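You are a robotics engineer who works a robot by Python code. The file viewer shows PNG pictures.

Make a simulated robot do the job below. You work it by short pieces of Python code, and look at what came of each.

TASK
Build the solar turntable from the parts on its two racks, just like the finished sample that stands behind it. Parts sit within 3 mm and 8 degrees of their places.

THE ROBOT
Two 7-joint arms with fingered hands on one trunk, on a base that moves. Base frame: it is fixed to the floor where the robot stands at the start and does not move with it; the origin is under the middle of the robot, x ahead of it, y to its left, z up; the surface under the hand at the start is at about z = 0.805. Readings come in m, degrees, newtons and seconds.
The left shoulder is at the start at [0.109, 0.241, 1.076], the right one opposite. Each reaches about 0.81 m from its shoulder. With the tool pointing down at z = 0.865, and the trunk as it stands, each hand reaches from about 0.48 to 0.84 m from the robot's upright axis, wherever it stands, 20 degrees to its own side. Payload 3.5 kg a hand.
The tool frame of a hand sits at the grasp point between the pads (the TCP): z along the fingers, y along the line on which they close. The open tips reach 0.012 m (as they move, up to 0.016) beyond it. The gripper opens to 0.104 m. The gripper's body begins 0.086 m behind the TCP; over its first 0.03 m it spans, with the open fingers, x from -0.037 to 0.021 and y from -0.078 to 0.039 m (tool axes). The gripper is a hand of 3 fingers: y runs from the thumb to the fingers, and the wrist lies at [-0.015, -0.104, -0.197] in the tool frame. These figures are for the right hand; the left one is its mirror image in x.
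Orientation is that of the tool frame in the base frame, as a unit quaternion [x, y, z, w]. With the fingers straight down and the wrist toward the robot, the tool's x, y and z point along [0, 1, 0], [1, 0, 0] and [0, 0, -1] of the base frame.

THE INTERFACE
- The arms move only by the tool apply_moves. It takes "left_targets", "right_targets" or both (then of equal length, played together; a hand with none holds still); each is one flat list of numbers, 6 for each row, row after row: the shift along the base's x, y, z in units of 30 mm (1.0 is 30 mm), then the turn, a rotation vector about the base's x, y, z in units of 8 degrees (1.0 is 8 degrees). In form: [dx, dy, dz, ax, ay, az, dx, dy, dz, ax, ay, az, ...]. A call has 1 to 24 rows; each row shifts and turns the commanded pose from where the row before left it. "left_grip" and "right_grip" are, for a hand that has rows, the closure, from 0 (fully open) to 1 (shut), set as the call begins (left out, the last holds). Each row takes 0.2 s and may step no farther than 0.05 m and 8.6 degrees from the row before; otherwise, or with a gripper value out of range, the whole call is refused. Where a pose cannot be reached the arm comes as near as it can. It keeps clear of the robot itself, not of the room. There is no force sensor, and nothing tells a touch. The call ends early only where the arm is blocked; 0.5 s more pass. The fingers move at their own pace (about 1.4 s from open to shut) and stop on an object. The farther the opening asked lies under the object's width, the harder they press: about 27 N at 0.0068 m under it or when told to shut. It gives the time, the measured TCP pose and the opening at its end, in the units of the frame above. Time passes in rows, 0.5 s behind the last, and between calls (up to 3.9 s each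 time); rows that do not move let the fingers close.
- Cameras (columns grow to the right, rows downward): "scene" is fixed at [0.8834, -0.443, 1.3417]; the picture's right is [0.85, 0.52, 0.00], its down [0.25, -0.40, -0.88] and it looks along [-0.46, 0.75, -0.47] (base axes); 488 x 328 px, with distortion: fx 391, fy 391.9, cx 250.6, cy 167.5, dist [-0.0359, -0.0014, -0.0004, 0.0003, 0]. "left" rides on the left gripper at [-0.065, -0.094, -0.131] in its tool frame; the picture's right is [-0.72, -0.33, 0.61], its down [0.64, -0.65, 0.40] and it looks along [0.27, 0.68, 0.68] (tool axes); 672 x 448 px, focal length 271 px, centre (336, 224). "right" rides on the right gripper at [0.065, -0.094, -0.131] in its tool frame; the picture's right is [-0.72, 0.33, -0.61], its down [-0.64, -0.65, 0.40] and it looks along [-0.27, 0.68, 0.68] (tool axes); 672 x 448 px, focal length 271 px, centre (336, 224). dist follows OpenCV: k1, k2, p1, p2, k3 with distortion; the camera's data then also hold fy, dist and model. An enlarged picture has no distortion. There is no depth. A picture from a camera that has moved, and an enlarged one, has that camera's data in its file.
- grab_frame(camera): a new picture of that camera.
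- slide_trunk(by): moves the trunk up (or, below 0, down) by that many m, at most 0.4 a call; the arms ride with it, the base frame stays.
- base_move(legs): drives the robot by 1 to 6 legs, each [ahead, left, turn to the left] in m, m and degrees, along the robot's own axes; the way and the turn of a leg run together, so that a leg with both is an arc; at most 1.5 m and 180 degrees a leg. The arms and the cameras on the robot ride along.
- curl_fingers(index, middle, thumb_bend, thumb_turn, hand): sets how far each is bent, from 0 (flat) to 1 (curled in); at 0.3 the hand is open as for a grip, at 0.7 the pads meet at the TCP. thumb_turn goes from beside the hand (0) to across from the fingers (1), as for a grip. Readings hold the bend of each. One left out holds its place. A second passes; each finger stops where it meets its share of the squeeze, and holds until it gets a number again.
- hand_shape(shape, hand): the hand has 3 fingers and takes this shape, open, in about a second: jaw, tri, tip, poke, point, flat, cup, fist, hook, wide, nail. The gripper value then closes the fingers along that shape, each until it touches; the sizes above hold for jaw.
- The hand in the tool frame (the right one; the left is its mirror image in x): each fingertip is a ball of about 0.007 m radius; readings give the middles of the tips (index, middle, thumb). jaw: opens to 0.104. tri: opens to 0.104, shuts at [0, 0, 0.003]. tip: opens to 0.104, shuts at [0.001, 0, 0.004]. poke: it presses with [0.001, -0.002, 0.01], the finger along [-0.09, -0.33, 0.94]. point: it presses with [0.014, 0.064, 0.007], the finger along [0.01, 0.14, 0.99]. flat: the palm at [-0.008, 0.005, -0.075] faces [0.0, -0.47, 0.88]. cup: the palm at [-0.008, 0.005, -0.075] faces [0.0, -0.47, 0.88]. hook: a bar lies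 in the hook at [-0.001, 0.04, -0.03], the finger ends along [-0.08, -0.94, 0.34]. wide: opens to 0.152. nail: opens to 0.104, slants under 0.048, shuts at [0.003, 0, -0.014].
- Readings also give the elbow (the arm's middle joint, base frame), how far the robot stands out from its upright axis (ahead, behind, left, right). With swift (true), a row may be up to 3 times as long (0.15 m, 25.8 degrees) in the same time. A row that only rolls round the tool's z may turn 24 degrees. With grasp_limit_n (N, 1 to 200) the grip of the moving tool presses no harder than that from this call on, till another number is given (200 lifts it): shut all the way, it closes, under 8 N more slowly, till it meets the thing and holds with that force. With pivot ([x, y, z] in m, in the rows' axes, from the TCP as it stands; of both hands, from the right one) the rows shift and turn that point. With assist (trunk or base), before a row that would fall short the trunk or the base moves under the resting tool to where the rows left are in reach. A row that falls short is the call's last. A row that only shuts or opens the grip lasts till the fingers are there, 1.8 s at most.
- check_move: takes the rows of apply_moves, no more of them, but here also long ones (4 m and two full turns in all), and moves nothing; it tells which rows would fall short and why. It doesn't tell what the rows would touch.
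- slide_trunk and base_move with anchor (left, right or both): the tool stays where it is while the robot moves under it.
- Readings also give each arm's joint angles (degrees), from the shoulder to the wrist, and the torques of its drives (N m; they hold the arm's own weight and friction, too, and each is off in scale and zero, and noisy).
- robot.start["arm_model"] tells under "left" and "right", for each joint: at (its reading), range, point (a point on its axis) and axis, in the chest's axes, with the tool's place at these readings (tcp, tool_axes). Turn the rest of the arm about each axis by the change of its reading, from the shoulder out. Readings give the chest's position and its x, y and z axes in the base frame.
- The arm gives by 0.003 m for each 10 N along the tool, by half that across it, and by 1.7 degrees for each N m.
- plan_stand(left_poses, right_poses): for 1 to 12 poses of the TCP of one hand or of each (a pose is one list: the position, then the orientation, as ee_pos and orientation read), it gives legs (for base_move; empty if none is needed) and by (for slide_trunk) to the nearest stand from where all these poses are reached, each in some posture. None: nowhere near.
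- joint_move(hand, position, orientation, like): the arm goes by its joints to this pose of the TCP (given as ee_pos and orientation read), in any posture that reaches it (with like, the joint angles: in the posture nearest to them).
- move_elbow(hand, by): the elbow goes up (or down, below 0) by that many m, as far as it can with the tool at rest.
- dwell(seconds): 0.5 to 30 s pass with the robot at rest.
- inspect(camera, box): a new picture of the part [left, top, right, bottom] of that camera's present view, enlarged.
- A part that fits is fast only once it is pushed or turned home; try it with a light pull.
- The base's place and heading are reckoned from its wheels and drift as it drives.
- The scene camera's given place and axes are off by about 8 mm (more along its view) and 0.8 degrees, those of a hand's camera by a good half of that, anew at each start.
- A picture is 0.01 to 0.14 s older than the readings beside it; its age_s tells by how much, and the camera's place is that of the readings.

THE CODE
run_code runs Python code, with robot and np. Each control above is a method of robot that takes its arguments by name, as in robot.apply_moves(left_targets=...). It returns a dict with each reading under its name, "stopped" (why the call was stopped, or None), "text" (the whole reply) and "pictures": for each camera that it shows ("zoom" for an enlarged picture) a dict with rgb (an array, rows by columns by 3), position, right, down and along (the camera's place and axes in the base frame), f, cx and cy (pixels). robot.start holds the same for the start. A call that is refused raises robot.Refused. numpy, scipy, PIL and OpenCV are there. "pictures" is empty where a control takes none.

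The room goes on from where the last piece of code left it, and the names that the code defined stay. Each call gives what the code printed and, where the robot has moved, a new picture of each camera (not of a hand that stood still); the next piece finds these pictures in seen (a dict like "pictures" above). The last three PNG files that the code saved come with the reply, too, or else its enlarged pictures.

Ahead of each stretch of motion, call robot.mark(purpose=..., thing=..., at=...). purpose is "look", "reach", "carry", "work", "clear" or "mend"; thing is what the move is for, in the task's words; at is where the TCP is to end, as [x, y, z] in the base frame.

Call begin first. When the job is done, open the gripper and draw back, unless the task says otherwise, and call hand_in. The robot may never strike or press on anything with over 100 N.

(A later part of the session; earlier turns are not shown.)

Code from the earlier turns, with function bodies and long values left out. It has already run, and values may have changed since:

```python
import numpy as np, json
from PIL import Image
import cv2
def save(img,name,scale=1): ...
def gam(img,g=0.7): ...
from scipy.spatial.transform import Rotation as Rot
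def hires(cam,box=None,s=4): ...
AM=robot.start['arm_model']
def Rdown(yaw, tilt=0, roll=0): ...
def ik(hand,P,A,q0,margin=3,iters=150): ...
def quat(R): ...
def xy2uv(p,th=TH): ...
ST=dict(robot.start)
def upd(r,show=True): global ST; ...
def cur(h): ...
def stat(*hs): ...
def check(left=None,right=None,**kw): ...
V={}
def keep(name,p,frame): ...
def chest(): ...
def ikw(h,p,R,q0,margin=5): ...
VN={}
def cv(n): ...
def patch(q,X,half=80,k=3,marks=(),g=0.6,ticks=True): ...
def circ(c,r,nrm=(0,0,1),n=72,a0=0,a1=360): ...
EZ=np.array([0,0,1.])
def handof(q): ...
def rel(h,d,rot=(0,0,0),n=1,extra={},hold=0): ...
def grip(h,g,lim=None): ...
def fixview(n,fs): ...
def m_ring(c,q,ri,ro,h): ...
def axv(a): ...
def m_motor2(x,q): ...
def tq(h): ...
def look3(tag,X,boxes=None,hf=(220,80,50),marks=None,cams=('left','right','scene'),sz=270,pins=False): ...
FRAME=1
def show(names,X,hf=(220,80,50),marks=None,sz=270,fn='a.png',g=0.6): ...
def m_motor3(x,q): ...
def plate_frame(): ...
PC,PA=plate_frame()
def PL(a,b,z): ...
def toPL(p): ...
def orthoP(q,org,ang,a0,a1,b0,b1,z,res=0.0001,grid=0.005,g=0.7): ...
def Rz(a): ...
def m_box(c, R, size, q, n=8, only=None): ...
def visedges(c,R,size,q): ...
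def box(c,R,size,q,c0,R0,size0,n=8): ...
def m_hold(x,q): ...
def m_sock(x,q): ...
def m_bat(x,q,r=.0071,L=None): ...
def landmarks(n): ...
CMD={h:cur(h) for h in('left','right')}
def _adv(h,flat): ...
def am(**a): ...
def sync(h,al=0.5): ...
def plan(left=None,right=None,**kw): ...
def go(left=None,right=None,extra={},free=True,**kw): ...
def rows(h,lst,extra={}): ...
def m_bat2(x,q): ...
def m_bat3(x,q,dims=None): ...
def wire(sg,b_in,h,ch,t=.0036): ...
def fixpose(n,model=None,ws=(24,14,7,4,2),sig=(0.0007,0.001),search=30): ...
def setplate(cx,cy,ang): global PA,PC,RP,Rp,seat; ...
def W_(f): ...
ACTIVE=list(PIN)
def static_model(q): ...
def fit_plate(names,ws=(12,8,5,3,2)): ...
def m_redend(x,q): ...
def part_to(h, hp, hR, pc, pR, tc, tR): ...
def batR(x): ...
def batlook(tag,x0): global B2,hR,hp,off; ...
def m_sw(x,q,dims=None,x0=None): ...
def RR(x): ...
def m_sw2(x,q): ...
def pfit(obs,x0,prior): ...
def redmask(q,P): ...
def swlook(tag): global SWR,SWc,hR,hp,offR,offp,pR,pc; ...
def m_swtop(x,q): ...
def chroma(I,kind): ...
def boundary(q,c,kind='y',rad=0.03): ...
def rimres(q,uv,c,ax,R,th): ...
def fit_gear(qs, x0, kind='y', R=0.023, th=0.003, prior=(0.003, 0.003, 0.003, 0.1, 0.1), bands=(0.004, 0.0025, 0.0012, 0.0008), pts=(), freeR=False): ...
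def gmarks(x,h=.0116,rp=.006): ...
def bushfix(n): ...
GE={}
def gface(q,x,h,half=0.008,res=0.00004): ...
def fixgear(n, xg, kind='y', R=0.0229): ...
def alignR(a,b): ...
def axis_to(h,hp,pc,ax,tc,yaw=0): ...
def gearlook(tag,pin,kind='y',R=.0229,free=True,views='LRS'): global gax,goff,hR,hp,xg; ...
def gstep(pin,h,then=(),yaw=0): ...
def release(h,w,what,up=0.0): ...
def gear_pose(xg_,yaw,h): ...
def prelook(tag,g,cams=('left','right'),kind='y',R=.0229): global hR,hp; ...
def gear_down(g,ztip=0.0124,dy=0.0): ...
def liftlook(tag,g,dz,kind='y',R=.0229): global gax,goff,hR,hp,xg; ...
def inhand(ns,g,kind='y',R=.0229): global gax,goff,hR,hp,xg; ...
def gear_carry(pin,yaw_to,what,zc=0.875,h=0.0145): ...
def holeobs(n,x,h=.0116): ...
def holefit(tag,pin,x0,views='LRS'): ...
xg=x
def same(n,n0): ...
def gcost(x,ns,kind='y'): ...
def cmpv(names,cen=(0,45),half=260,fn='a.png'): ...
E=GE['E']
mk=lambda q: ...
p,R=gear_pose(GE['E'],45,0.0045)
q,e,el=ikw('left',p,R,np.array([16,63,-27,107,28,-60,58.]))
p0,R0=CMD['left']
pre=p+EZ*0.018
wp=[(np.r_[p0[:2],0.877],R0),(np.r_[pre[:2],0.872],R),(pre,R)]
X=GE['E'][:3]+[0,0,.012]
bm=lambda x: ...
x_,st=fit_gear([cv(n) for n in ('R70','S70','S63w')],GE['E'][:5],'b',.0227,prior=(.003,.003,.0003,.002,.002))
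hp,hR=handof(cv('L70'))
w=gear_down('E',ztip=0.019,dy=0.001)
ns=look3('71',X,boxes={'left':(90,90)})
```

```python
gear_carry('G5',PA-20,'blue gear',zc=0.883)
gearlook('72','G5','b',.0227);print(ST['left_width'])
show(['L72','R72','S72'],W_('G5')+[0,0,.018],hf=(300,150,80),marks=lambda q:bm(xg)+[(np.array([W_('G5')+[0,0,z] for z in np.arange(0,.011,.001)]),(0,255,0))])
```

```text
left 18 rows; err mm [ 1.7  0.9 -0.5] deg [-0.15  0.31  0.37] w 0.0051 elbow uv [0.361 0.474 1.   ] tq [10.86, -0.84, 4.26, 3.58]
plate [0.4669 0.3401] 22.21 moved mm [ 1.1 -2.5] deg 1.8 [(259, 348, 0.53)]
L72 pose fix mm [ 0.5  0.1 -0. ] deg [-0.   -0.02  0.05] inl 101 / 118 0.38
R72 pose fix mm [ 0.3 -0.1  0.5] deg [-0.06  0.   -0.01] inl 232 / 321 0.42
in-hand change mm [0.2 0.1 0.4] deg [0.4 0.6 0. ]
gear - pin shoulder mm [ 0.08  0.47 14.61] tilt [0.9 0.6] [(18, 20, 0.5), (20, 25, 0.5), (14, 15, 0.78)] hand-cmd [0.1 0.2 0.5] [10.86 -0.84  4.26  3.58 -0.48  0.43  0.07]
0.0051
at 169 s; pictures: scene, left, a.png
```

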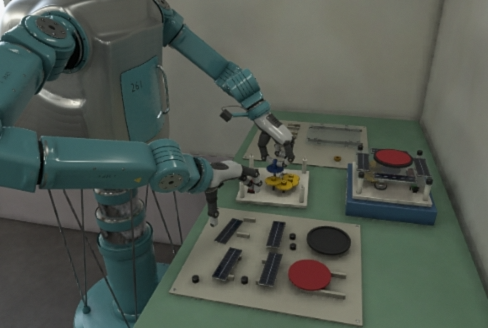

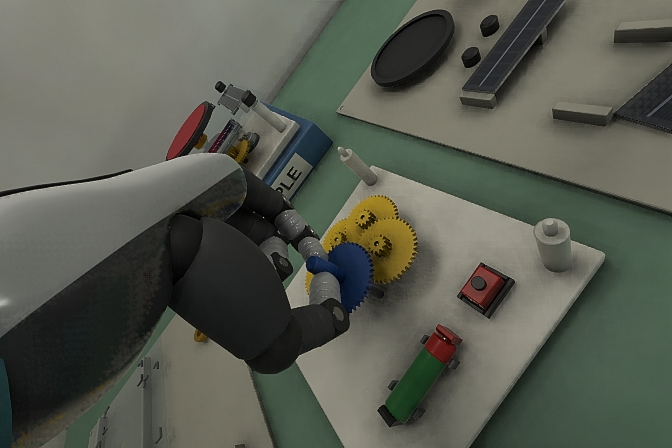

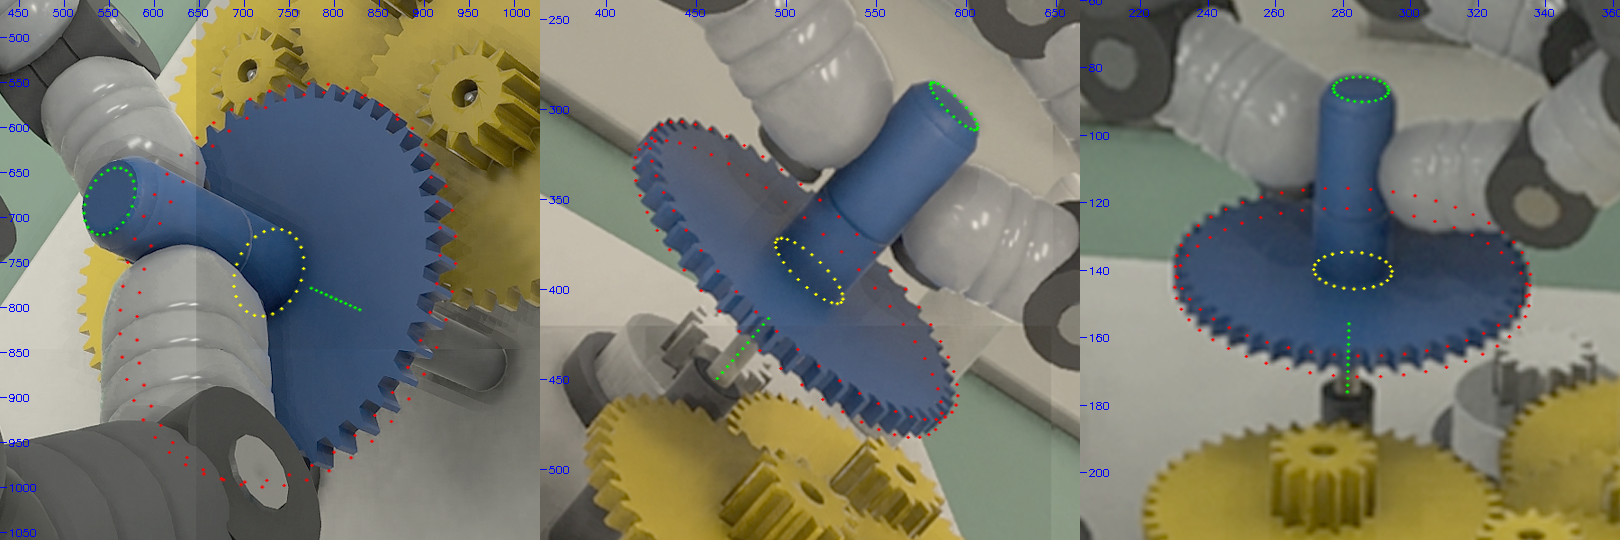

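```python
keep('L72w',hires('left',[330,0,672,180],4),FRAME);VN['L72w']=VN['L72'].copy()
keep('L72s',hires('left',[150,70,340,200],6),FRAME);VN['L72s']=VN['L72'].copy()
rows('left',[(-.0001,-0.00045,-.002,.4,-.5,0),(0,0,-.0015),(0,0,-.001),(0,0,-.001),(0,0,-.001)])
gearlook('73','G5','b',.0227)
show(['L73','R73','S73'],W_('G5')+[0,0,.014],hf=(300,150,80),marks=lambda q:bm(xg))
```

```text
plate [0.4669 0.3401] 22.22 moved mm [ 1.1 -2.5] deg 1.81 [(239, 348, 0.56)]
L73 pose fix mm [ 0.1 -1.3  0.3] deg [-0.01 -0.01  0.12] inl 78 / 98 0.33
R73 pose fix mm [ 0.2 -0.1  0.5] deg [-0.05  0.   -0.  ] inl 214 / 306 0.43
in-hand change mm [-0.1  0.5  0. ] deg [ 0.7 -1.2 -0. ]
gear - pin shoulder mm [-0.49 -0.26  7.88] tilt [-0.8  0.4] [(18, 21, 0.57), (25, 26, 0.7), (20, 21, 0.72)] hand-cmd [-0.9 -0.1  0.4] [10.79 -0.79  4.17  3.45 -0.33  0.33  0.  ]
at 170 s; pictures: scene, left, a.png
```

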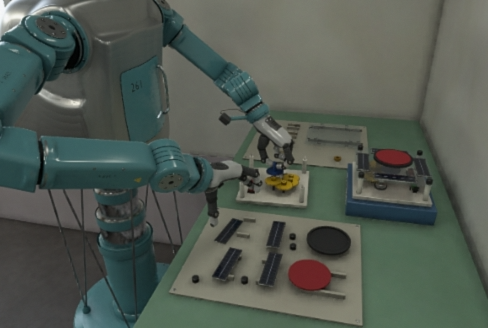

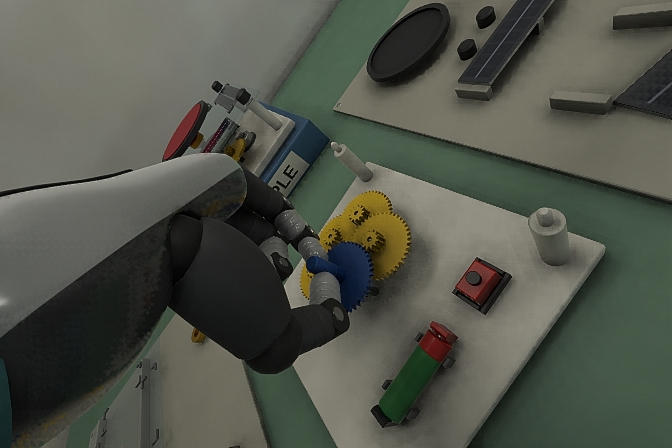

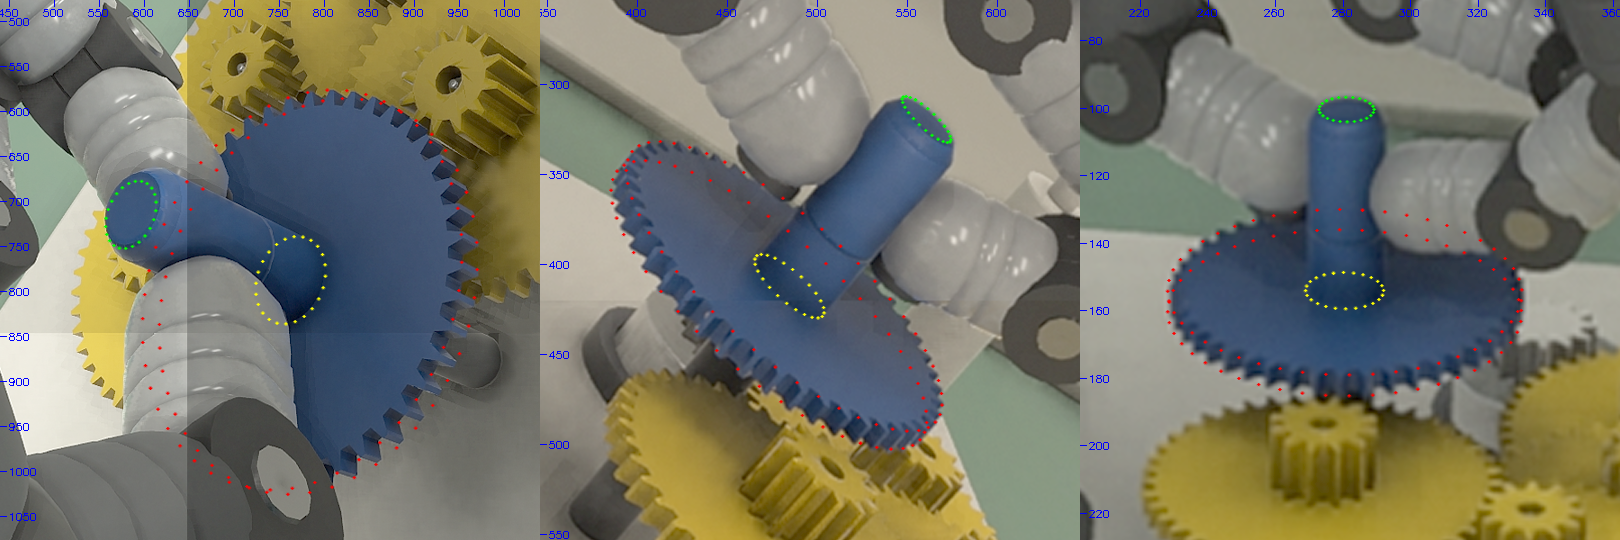

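```python
robot.mark(purpose="work", thing="blue gear", at=[float(x) for x in CMD['left'][0]-np.array([0,0,0.008])])
rows('left',[(.0003,.0002,-.002),(0,0,-.002)])
gearlook('74','G5','b',.0227)
dz=xg[2]-W_('G5')[2]
if dz<0.0047 and np.abs(xg[3:5]).max()<0.045:
    rows('left',[(0,0,-.002),(0,0,-(dz-.002)),(0,0,-.0015),(0,0,-.001)])
    gearlook('75','G5','b',.0227)
    show(['L75','R75','S75'],W_('G5')+[0,0,.008],hf=(300,150,80),marks=lambda q:bm(xg))
```

```text
plate [0.4669 0.3401] 22.22 moved mm [ 1.1 -2.5] deg 1.81 [(229, 348, 0.55)]
L74 pose fix mm [ 0.3 -0.1 -0.1] deg [-0.01 -0.11  0.04] inl 73 / 91 0.35
R74 pose fix mm [0.4 0.  0.5] deg [-0.06  0.01  0.  ] inl 205 / 297 0.43
in-hand change mm [ 0.2 -0.3  0. ] deg [-0.9  1.3  0. ]
gear - pin shoulder mm [ 0.06 -0.2   4.29] tilt [ 0.4 -0.5] [(21, 22, 0.58), (18, 23, 0.43), (17, 17, 0.87)] hand-cmd [-0.3 -0.4  0.8] [10.94 -1.66  3.88  3.34 -0.44  0.38  0.01]
plate [0.467 0.34 ] 22.23 moved mm [ 1.2 -2.6] deg 1.82 [(232, 348, 0.53)]
L75 pose fix mm [ 0.2 -0.4  0. ] deg [ 0.   -0.28 -0.  ] inl 66 / 93 0.34
R75 pose fix mm [ 0.3 -0.1  0.8] deg [-0.08 -0.    0.01] inl 208 / 298 0.43
in-hand change mm [ 0.4 -0.2 -1.8] deg [-1.1  0.4  0. ]
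gear - pin shoulder mm [-0.   -0.04 -0.3 ] tilt [ 0.5 -1.5] [(19, 21, 0.62), (12, 14, 0.19), (10, 11, 0.46)] hand-cmd [-0.1 -0.7  1.2] [ 9.02 -0.48  2.97  2.43 -0.07  0.35  0.05]
at 172 s; pictures: scene, left, a.png
```

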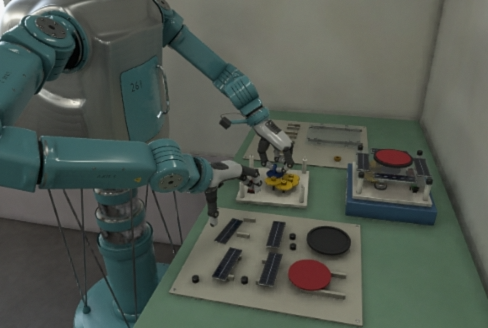

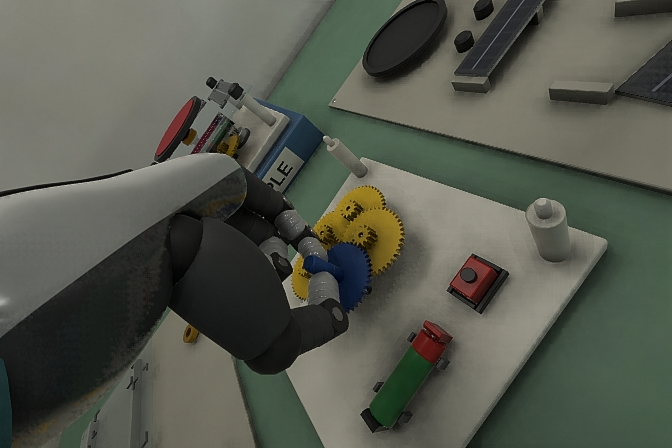

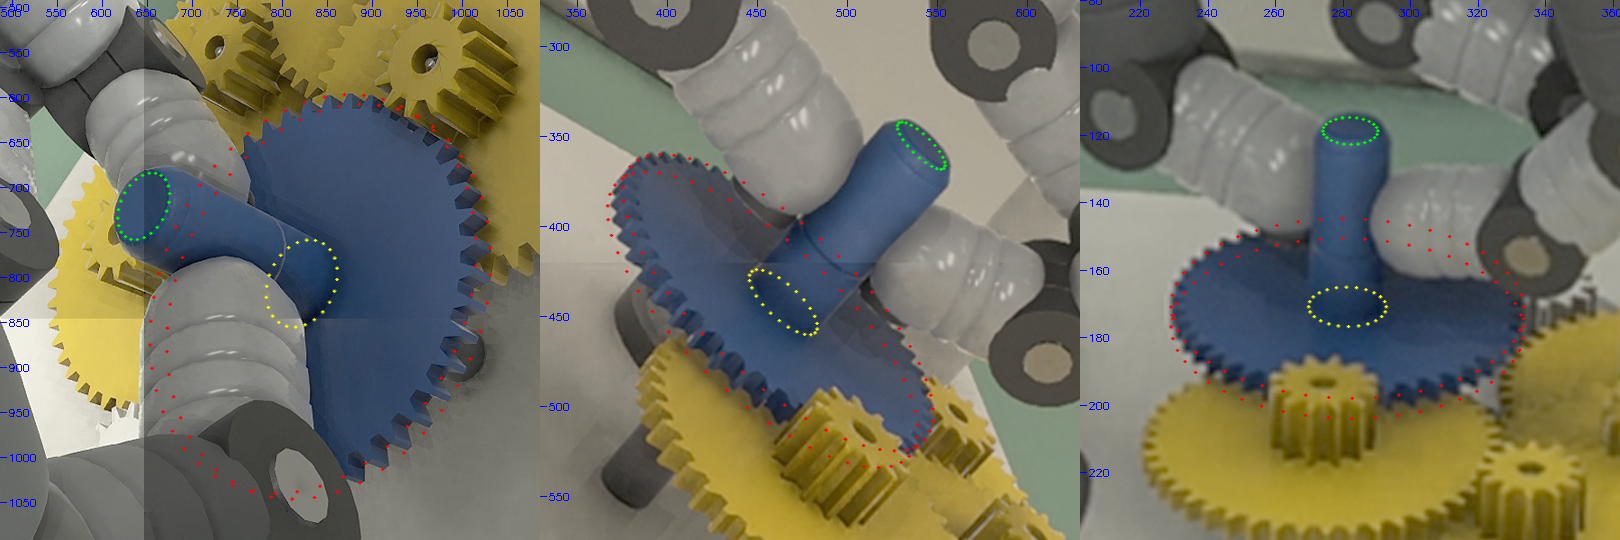

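```python
print([ (n,V[n]['rgb'].shape[:2]) for n in V if n.endswith('w') or n in('S0','R4','L0','L1','L2','R0','R3')])
Image.fromarray(gam(V['L63w']['rgb'],0.6)).save('a.png')
```

```text
[('S0', (1368, 1740)), ('L0', (2240, 2110)), ('R0', (2100, 1500)), ('L1', (1790, 1710)), ('L2', (1790, 1610)), ('R3', (2240, 2050)), ('R4', (2400, 1440)), ('L11w', (1950, 2100)), ('R17w', (1560, 1440)), ('L26w', (2000, 2110)), ('L56w', (1200, 900)), ('L63w', (920, 1400)), ('S63w', (384, 720)), ('L64w', (920, 1400)), ('L70w', (680, 1280)), ('L72w', (720, 1368))]
at 172 s; pictures: a.png
```

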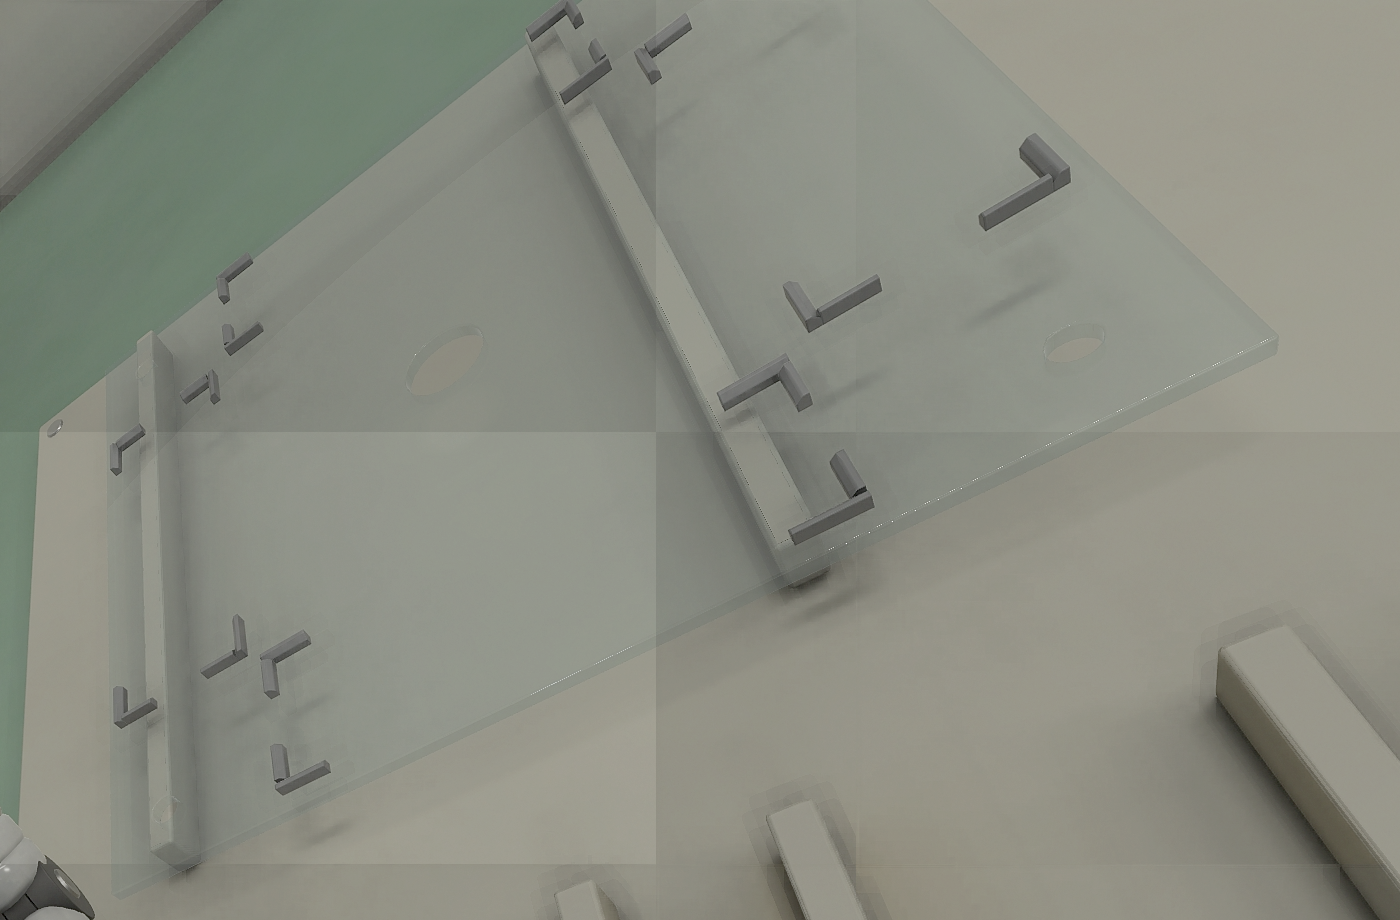

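```python
org=np.array([0.485,0.745])
ims=[orthoP(cv(n),org,19,-.11,.11,-.11,.11,0.8168,res=0.00025,grid=0.02,g=.6) for n in ('L63w','L26w')]
save(np.hstack(ims),'a.png')
ims=[orthoP(cv(n),org,19,-.11,.11,-.11,.11,0.8168,res=0.00025,grid=0.02,g=.6) for n in ('S0','R4')]
save(np.hstack(ims),'b.png')
```

```text
at 172 s; pictures: a.png, b.png
```

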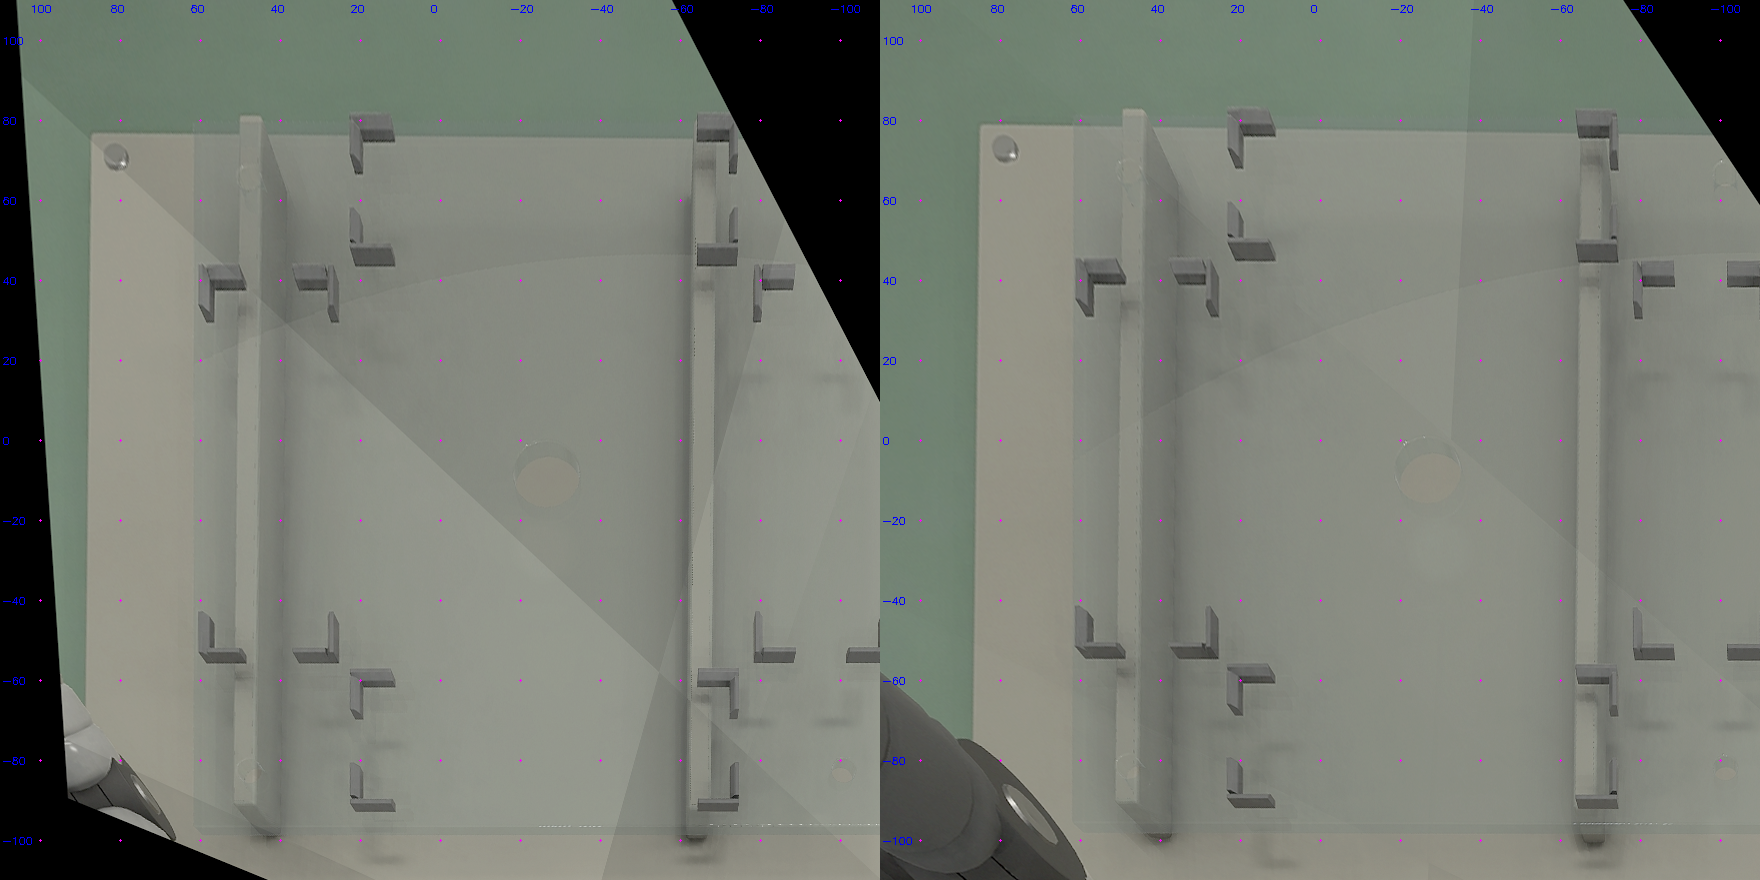

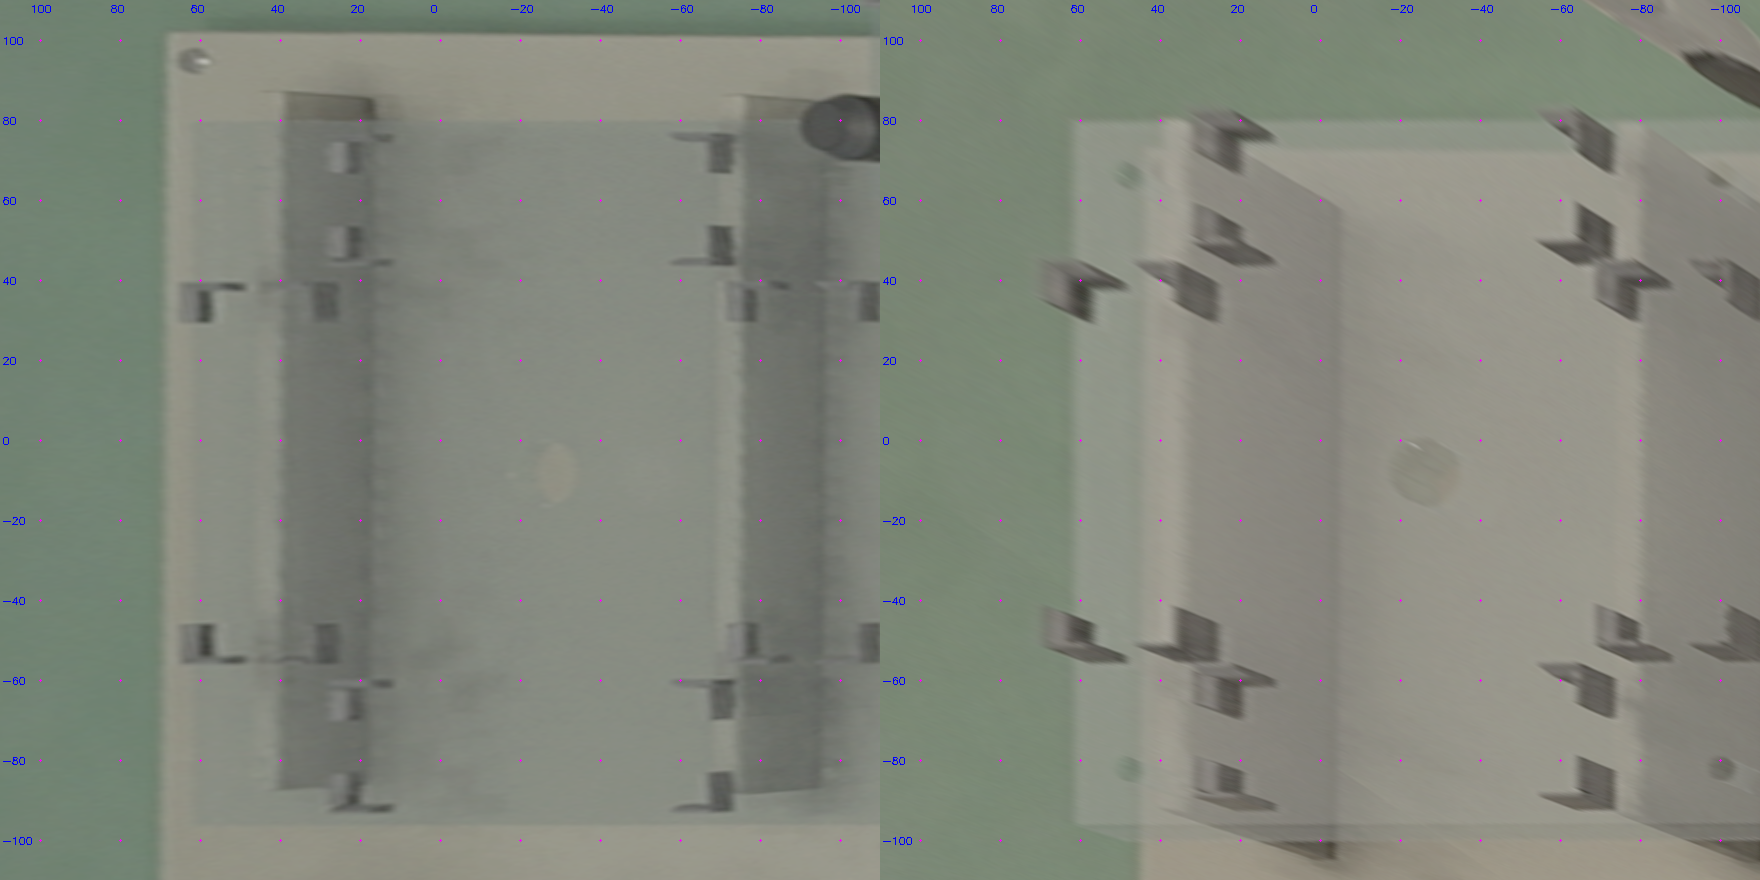

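```python
print(ST['stands out'],ST['trunk travel left (down, up)'],ST['robot x, y, heading'],ST['chest position'],ST['chest axes'])
CC=np.r_[org+Rz(19)[:2,:2]@[-.008,-.0265],0.8153];print(CC,xy2uv(CC))
def edgepose(c,ang,side,roll,da=0.,off=.095):
    # side +1: left edge (left hand); the wrist leans outward
    ea=Rz(ang)[:,0];eb=Rz(ang)[:,1]
    R=Rot.from_rotvec(-ea*side*np.radians(roll)).as_matrix()@Rdown(ang)
    return c+ea*da+eb*side*off-R@[0,0,.003],R
for roll in (12,25,35,45):
    L=edgepose(CC,19,1,12,-.015);Rr=edgepose(CC,19,-1,roll,-.015)
    r=robot.plan_stand(left_poses=[list(L[0])+list(quat(L[1]))],right_poses=[list(Rr[0])+list(quat(Rr[1]))]);print(roll,xy2uv(Rr[0]+Rr[1]@[-.015,-.104,-.197]).round(3),r['text'])
```

```text
[0.528, 0.24, 0.372, 0.593] [-0.296, 0.458] [0.0189, 0.1748, 19.1] [0.0641, 0.1954, 1.2016] [[0.9365, 0.3254, -0.1308], [-0.3282, 0.9446, -0.0001], [0.1235, 0.043, 0.9914]]
[0.4861 0.7173 0.8153] [0.6931 0.52   0.8153]
12 [0.574 0.369 1.008] legs: [[0.075, 0.075, 0.0]]
by: -0.2
25 [0.574 0.327 0.99 ] legs: [[0.075, 0.075, 0.0]]
by: -0.2
35 [0.574 0.298 0.971] legs: [[0.0, 0.075, 0.0]]
by: -0.2
45 [0.574 0.273 0.946] legs: [[0.0, 0.075, 0.0]]
by: -0.2
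at 172 s; pictures: scene
```

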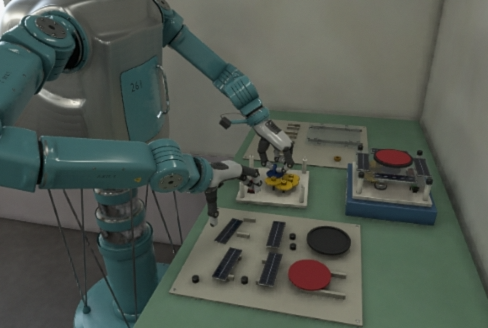

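```python
B0=np.array(ST['robot x, y, heading']);c0,A0=chest()
def standc(s,th,ah=0.):
    Rb=Rz(th);b=np.r_[B0[:2],0];return b+Rb@(c0-b)+Rz(B0[2])@[ah,s,0],Rb@A0
def iks(h,p,R,st,q0):
    c,A=st;q,e,pts=ik(h,A.T@(np.array(p)-c),A.T@R,q0,margin=4);rg=np.array(AM[h]['range'])
    return q,e,A@pts[3]+c,pts[3],np.minimum(q-rg[:,0],rg[:,1]-q).min()
qL=np.array(ST['left_joint angles']);qR=np.array(ST['right_joint angles']);print(qL,qR,AM['right']['range'])
for s,th in ((0,25),(0,32),(0,40),(.05,20),(.05,28),(.1,10),(.1,18),(.15,0),(.15,8),(.2,0)):
  for roll in (15,30):
    st=standc(s,th);L=edgepose(CC,19,1,15,-.012);Rr=edgepose(CC,19,-1,roll,-.012)
    l=iks('left',*L,st,np.array([40,30,-50,70,20,-70,40.]));r=iks('right',*Rr,st,qR)
    print(s,th,roll,'L',l[0].round(0),'e%.3f'%l[1],'elb',xy2uv(l[2]).round(2),'| R',r[0].round(0),'e%.3f'%r[1],'elb(chest)',r[3].round(2))
```

```text
[ 51.1  18.1 -67.5 105.4  16.6 -82.1  54.4] [ 57.4  76.  -77.7 119.5  95.4 -19.2 -32.1] [[-66.0, 170.0], [-23.0, 147.0], [-147.0, 147.0], [2.0, 144.0], [-164.0, 164.0], [-115.0, 115.0], [-172.0, 172.0]]
0 25 15 L [ 72.   9. -62.  22.  89. -43. -25.] e0.059 elb [0.3  0.52 1.1 ] | R [ 59.  -2. -53.  52.   7. -64.  78.] e0.000 elb(chest) [ 0.29 -0.21 -0.14]
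0 25 30 L [ 72.   9. -62.  22.  89. -43. -25.] e0.059 elb [0.3  0.52 1.1 ] | R [ 50.   3. -45.  63.   5. -54.  81.] e0.000 elb(chest) [ 0.26 -0.24 -0.18]
0 32 15 L [ 72.   1. -65.  21.  87. -41. -24.] e0.095 elb [0.27 0.5  1.1 ] | R [ 55.   9. -50.  65.   7. -70.  81.] e0.000 elb(chest) [ 0.28 -0.26 -0.16]
0 32 30 L [ 72.   1. -65.  21.  87. -41. -24.] e0.095 elb [0.27 0.5  1.1 ] | R [ 44.  12. -41.  74.   5. -58.  83.] e0.000 elb(chest) [ 0.24 -0.29 -0.2 ]
0 40 15 L [ 70.  -8. -69.  21.  87. -39. -23.] e0.136 elb [0.24 0.49 1.09] | R [ 49.  21. -47.  78.   8. -75.  84.] e0.000 elb(chest) [ 0.25 -0.33 -0.17]
0 40 30 L [ 70.  -8. -69.  21.  87. -39. -23.] e0.136 elb [0.24 0.49 1.09] | R [ 37.  22. -35.  85.   4. -62.  85.] e0.000 elb(chest) [ 0.21 -0.34 -0.21]
0.05 20 15 L [ 73.  11. -61.  21.  87. -43. -22.] e0.018 elb [0.33 0.56 1.1 ] | R [ 57.   0. -55.  59.   9. -65.  75.] e0.000 elb(chest) [ 0.28 -0.22 -0.15]
0.05 20 30 L [ 73.  11. -61.  21.  87. -43. -22.] e0.018 elb [0.33 0.56 1.1 ] | R [ 49.   6. -48.  68.   9. -54.  78.] e0.000 elb(chest) [ 0.26 -0.25 -0.18]
0.05 28 15 L [ 73.   3. -69.  23.  89. -40. -19.] e0.052 elb [0.29 0.55 1.1 ] | R [ 52.  12. -51.  73.   9. -71.  79.] e0.000 elb(chest) [ 0.27 -0.28 -0.17]
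0.05 28 30 L [ 73.   3. -69.  23.  89. -40. -19.] e0.052 elb [0.29 0.55 1.1 ] | R [ 43.  16. -43.  79.   8. -58.  81.] e0.000 elb(chest) [ 0.24 -0.3  -0.2 ]
0.1 10 15 L [ 56.  27. -40.  55.  59. -51.   2.] e0.000 elb [0.3  0.67 1.03] | R [ 59.  -5. -58.  55.  12. -61.  70.] e0.000 elb(chest) [ 0.28 -0.19 -0.14]
0.1 10 30 L [ 56.  27. -40.  55.  59. -51.   2.] e0.000 elb [0.3  0.67 1.03] | R [ 52.   1. -53.  63.  15. -50.  72.] e0.000 elb(chest) [ 0.27 -0.22 -0.17]
0.1 18 15 L [ 66.  10. -41.  32.  61. -48. -11.] e0.000 elb [0.31 0.63 1.06] | R [ 54.   7. -55.  69.  11. -67.  74.] e0.000 elb(chest) [ 0.27 -0.25 -0.16]
0.1 18 30 L [ 66.  10. -41.  32.  61. -48. -11.] e0.000 elb [0.31 0.63 1.06] | R [ 47.  12. -49.  75.  13. -54.  76.] e0.000 elb(chest) [ 0.25 -0.28 -0.19]
0.15 0 15 L [ 44.  41. -36.  76.  53. -51.  20.] e0.000 elb [0.3  0.74 1.02] | R [ 61. -11. -61.  48.  16. -56.  63.] e0.000 elb(chest) [ 0.28 -0.16 -0.13]
0.15 0 30 L [ 44.  41. -36.  76.  53. -51.  20.] e0.000 elb [0.3  0.74 1.02] | R [ 55.  -4. -58.  56.  23. -44.  64.] e0.000 elb(chest) [ 0.27 -0.2  -0.16]
0.15 8 15 L [ 52.  27. -40.  65.  52. -52.  13.] e0.000 elb [0.3  0.71 1.02] | R [ 57.   2. -59.  64.  15. -63.  68.] e0.000 elb(chest) [ 0.28 -0.23 -0.15]
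0.15 8 30 L [ 52.  27. -40.  65.  52. -52.  13.] e0.000 elb [0.3  0.71 1.02] | R [ 51.   8. -54.  70.  19. -50.  70.] e0.000 elb(chest) [ 0.26 -0.26 -0.18]
0.2 0 15 L [ 44.  36. -37.  80.  45. -54.  28.] e0.000 elb [0.31 0.77 1.01] | R [ 58.  -1. -62.  61.  19. -59.  63.] e0.000 elb(chest) [ 0.28 -0.21 -0.15]
0.2 0 30 L [ 44.  36. -37.  80.  45. -54.  28.] e0.000 elb [0.31 0.77 1.01] | R [ 54.   5. -59.  65.  27. -46.  63.] e0.000 elb(chest) [ 0.27 -0.24 -0.17]
at 172 s; pictures: none, as the robot has not moved
```

```python
SH,TU=0.11,11.
b0=np.r_[B0[:2],0];b1=b0+Rz(B0[2])@[0,SH,0]
def premove(w): return b0+Rz(-TU)@(w[0]-b1),Rz(-TU)@w[1]
RL,RR_=10,22
Lr=edgepose(np.r_[CC[:2],.925],19,1,RL,-.05,.105);Rr=edgepose(np.r_[CC[:2],.925],19,-1,RR_,-.05,.105)
Lp,Rp_=premove(Lr),premove(Rr);print(xy2uv(Lp[0]),xy2uv(Rp_[0]))
pl,Rl=CMD['left'];pr,Rr0=CMD['right'];print(pr,cur('right')[0])
wl=[(np.r_[pl[:2],.905],Rl),Lp];wr=[(pr+[0,0,.05],Rr0),Rp_]
check(left=wl,right=wr,acc=.012,blend=.03)
st=standc(SH,TU)
for nm,c,ang in (('pick',CC,19),('place',np.r_[PC[:2],.8535],PA)):
    L=edgepose(c,ang,1,RL,-.008);R_=edgepose(c,ang,-1,RR_,-.008)
    l=iks('left',*L,st,np.array([40,30,-50,70,20,-70,40.]));r=iks('right',*R_,st,qR)
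    print(nm,'L',l[0].round(0),'e%.3f'%l[1],'elb',xy2uv(l[2]).round(2),'| R',r[0].round(0),'e%.3f'%r[1],'elb(chest)',r[3].round(2))
```

```text
[0.7009 0.4005 0.928 ] [0.6605 0.1927 0.9278]
[0.4914 0.1155 0.8856] [0.4903 0.1156 0.886 ]
13 rows: every row is in reach
left fingertips at the last pose, as now bent (base frame): [[0.541, 0.606, 0.943], [0.527, 0.623, 0.982], [0.521, 0.606, 0.944]]
right fingertips at the last pose, as now bent (base frame): [[0.616, 0.412, 0.928], [0.619, 0.397, 0.921], [0.501, 0.39, 0.927]]
pick L [ 58.  24. -42.  56.  51. -52.   6.] e0.000 elb [0.3  0.67 1.03] | R [ 55.   2. -55.  62.  14. -57.  71.] e0.000 elb(chest) [ 0.28 -0.23 -0.16]
place L [ 43.  -1. -61.  97.   5. -87.  61.] e0.000 elb [0.28 0.53 0.96] | R [ 37.  80. -61. 125.  30. -36.  84.] e0.000 elb(chest) [ 0.08 -0.53 -0.05]
at 172 s; pictures: scene
```

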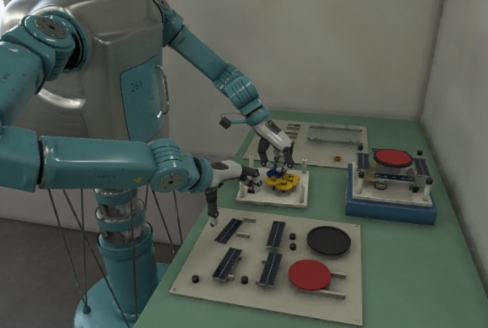

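```python
release('left',0.022,'blue gear',up=0.0015);ACTIVE.remove('G5')
pl,Rl=CMD['left'];wl=[(np.r_[pl[:2],.905],Rl),Lp]
robot.mark(purpose="reach", thing="clear cover", at=[float(x) for x in edgepose(CC,19,1,RL,-.008)[0]])
go(left=wl,right=wr,acc=.012,blend=.03)
upd(robot.hand_shape(shape='nail',hand='right'))
stat()
keep('S76',hires('scene',[228,145,320,212],6),1);fit_plate(['S76'],ws=(6,4,2))
keep('S76w',hires('scene',[255,108,375,172],6),1)
keep('S76r',hires('scene',[165,205,365,328],5),1)
keep('S76s',hires('scene',[340,135,445,228],6),1)
for cam in ('left','right'): keep(cam[0].upper()+'76',hires(cam,None,3),1)
save(cv2.resize(gam(V['S76']['rgb'],.7),None,fx=2,fy=2,interpolation=cv2.INTER_CUBIC),'a.png')
```

```text
left 13 rows; err mm [ 0.9  1.2 -1.2] deg [-0.19  0.3   0.2 ] w 0.0223 elbow uv [0.357 0.575 1.066] tq [13.42, 2.83, 4.52, 3.11]
right 13 rows; err mm [-2.4  1.4  1.6] deg [-0.19  0.16  0.05] w 0.1036 elbow uv [ 0.407 -0.112  1.049] tq [14.14, -1.05, 3.43, 2.7]
left p [0.5331 0.6079 0.9265] yaw/tilt/roll [  8.25  -0.33 -10.15] w 0.0223 nail elbow [0.1498, 0.6587, 1.0686] q [60.9, 38.4, -45.0, 81.7, 56.0, -65.8, 20.8]
   tips [[-0.0025, 0.0177, -0.0138], [0.0083, -0.0039, -0.0478], [-0.0016, -0.0191, -0.0154]] bend [0.72, 0.93, 0.5, 1.0]
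right p [0.5594 0.3987 0.9294] yaw/tilt/roll [ 8.15 -0.16 21.83] w 0.1035 nail elbow [0.4216, 0.0265, 1.0493] q [65.4, 11.6, -64.9, 89.1, 25.0, -77.2, 83.9]
   tips [[0.0013, 0.0583, 0.0027], [-0.0089, -0.0034, -0.0454], [-0.0006, -0.0594, 0.0026]] bend [0.31, 0.92, 0.3, 0.97]
plate [0.4669 0.3401] 22.19 moved mm [ 1.1 -2.5] deg 1.78 [(213, 282, 0.53)]
at 177 s; pictures: scene, right, left, a.png
```

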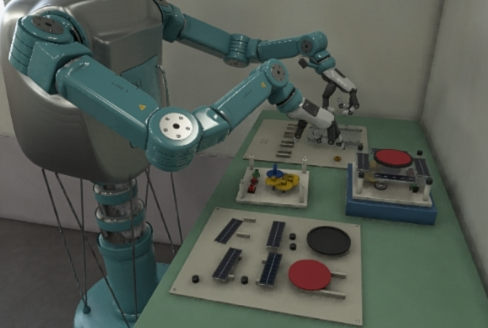

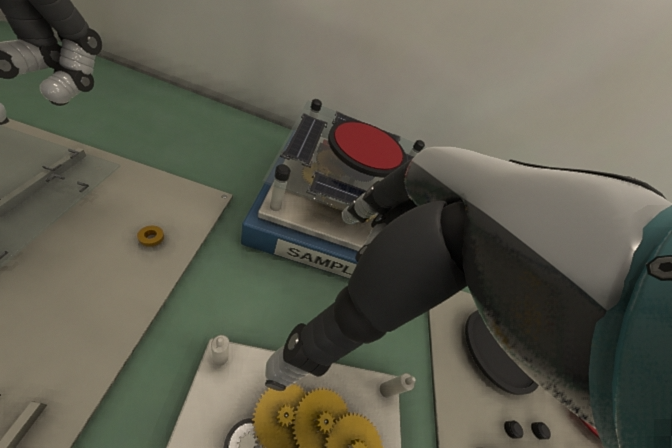

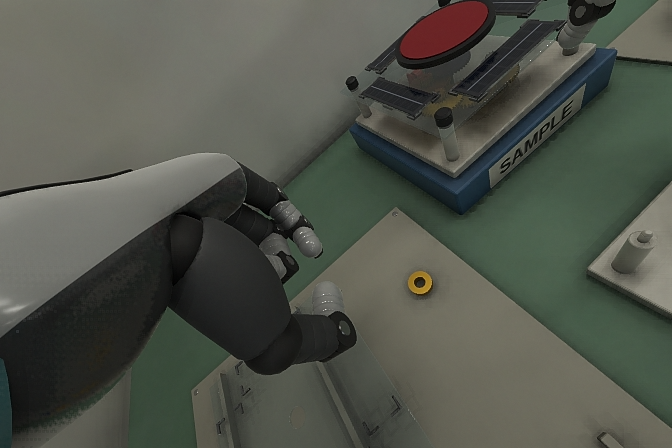

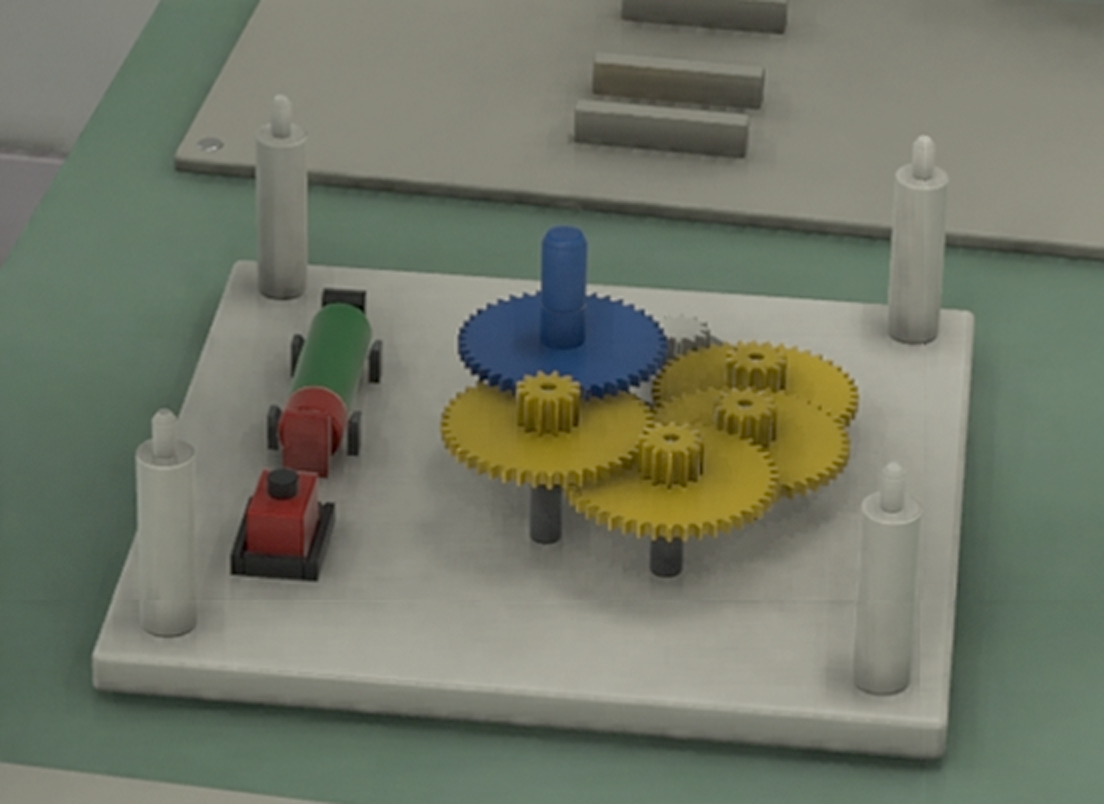

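```python
mk=[]
for g in ('G1','G2','G3','G4'): mk+=[(circ(W_(g)+[0,0,.0116],.00175,EZ,12),(255,0,0))]
mk+=[(circ(W_('G5')+[0,0,.029],.0035,EZ,16),(255,0,0))]
save(patch(cv('S76'),W_('G2')+[-.02,0,.01],130,4.5,mk,g=.7),'a.png')
keep('L76s',hires('left',[335,0,625,200],6),1);keep('R76s',hires('right',[245,90,440,260],6),1)
save(gam(V['L76s']['rgb'],.6),'b.png');save(gam(V['R76s']['rgb'],.6),'c.png')
```

```text
at 177 s; pictures: a.png, b.png, c.png
```

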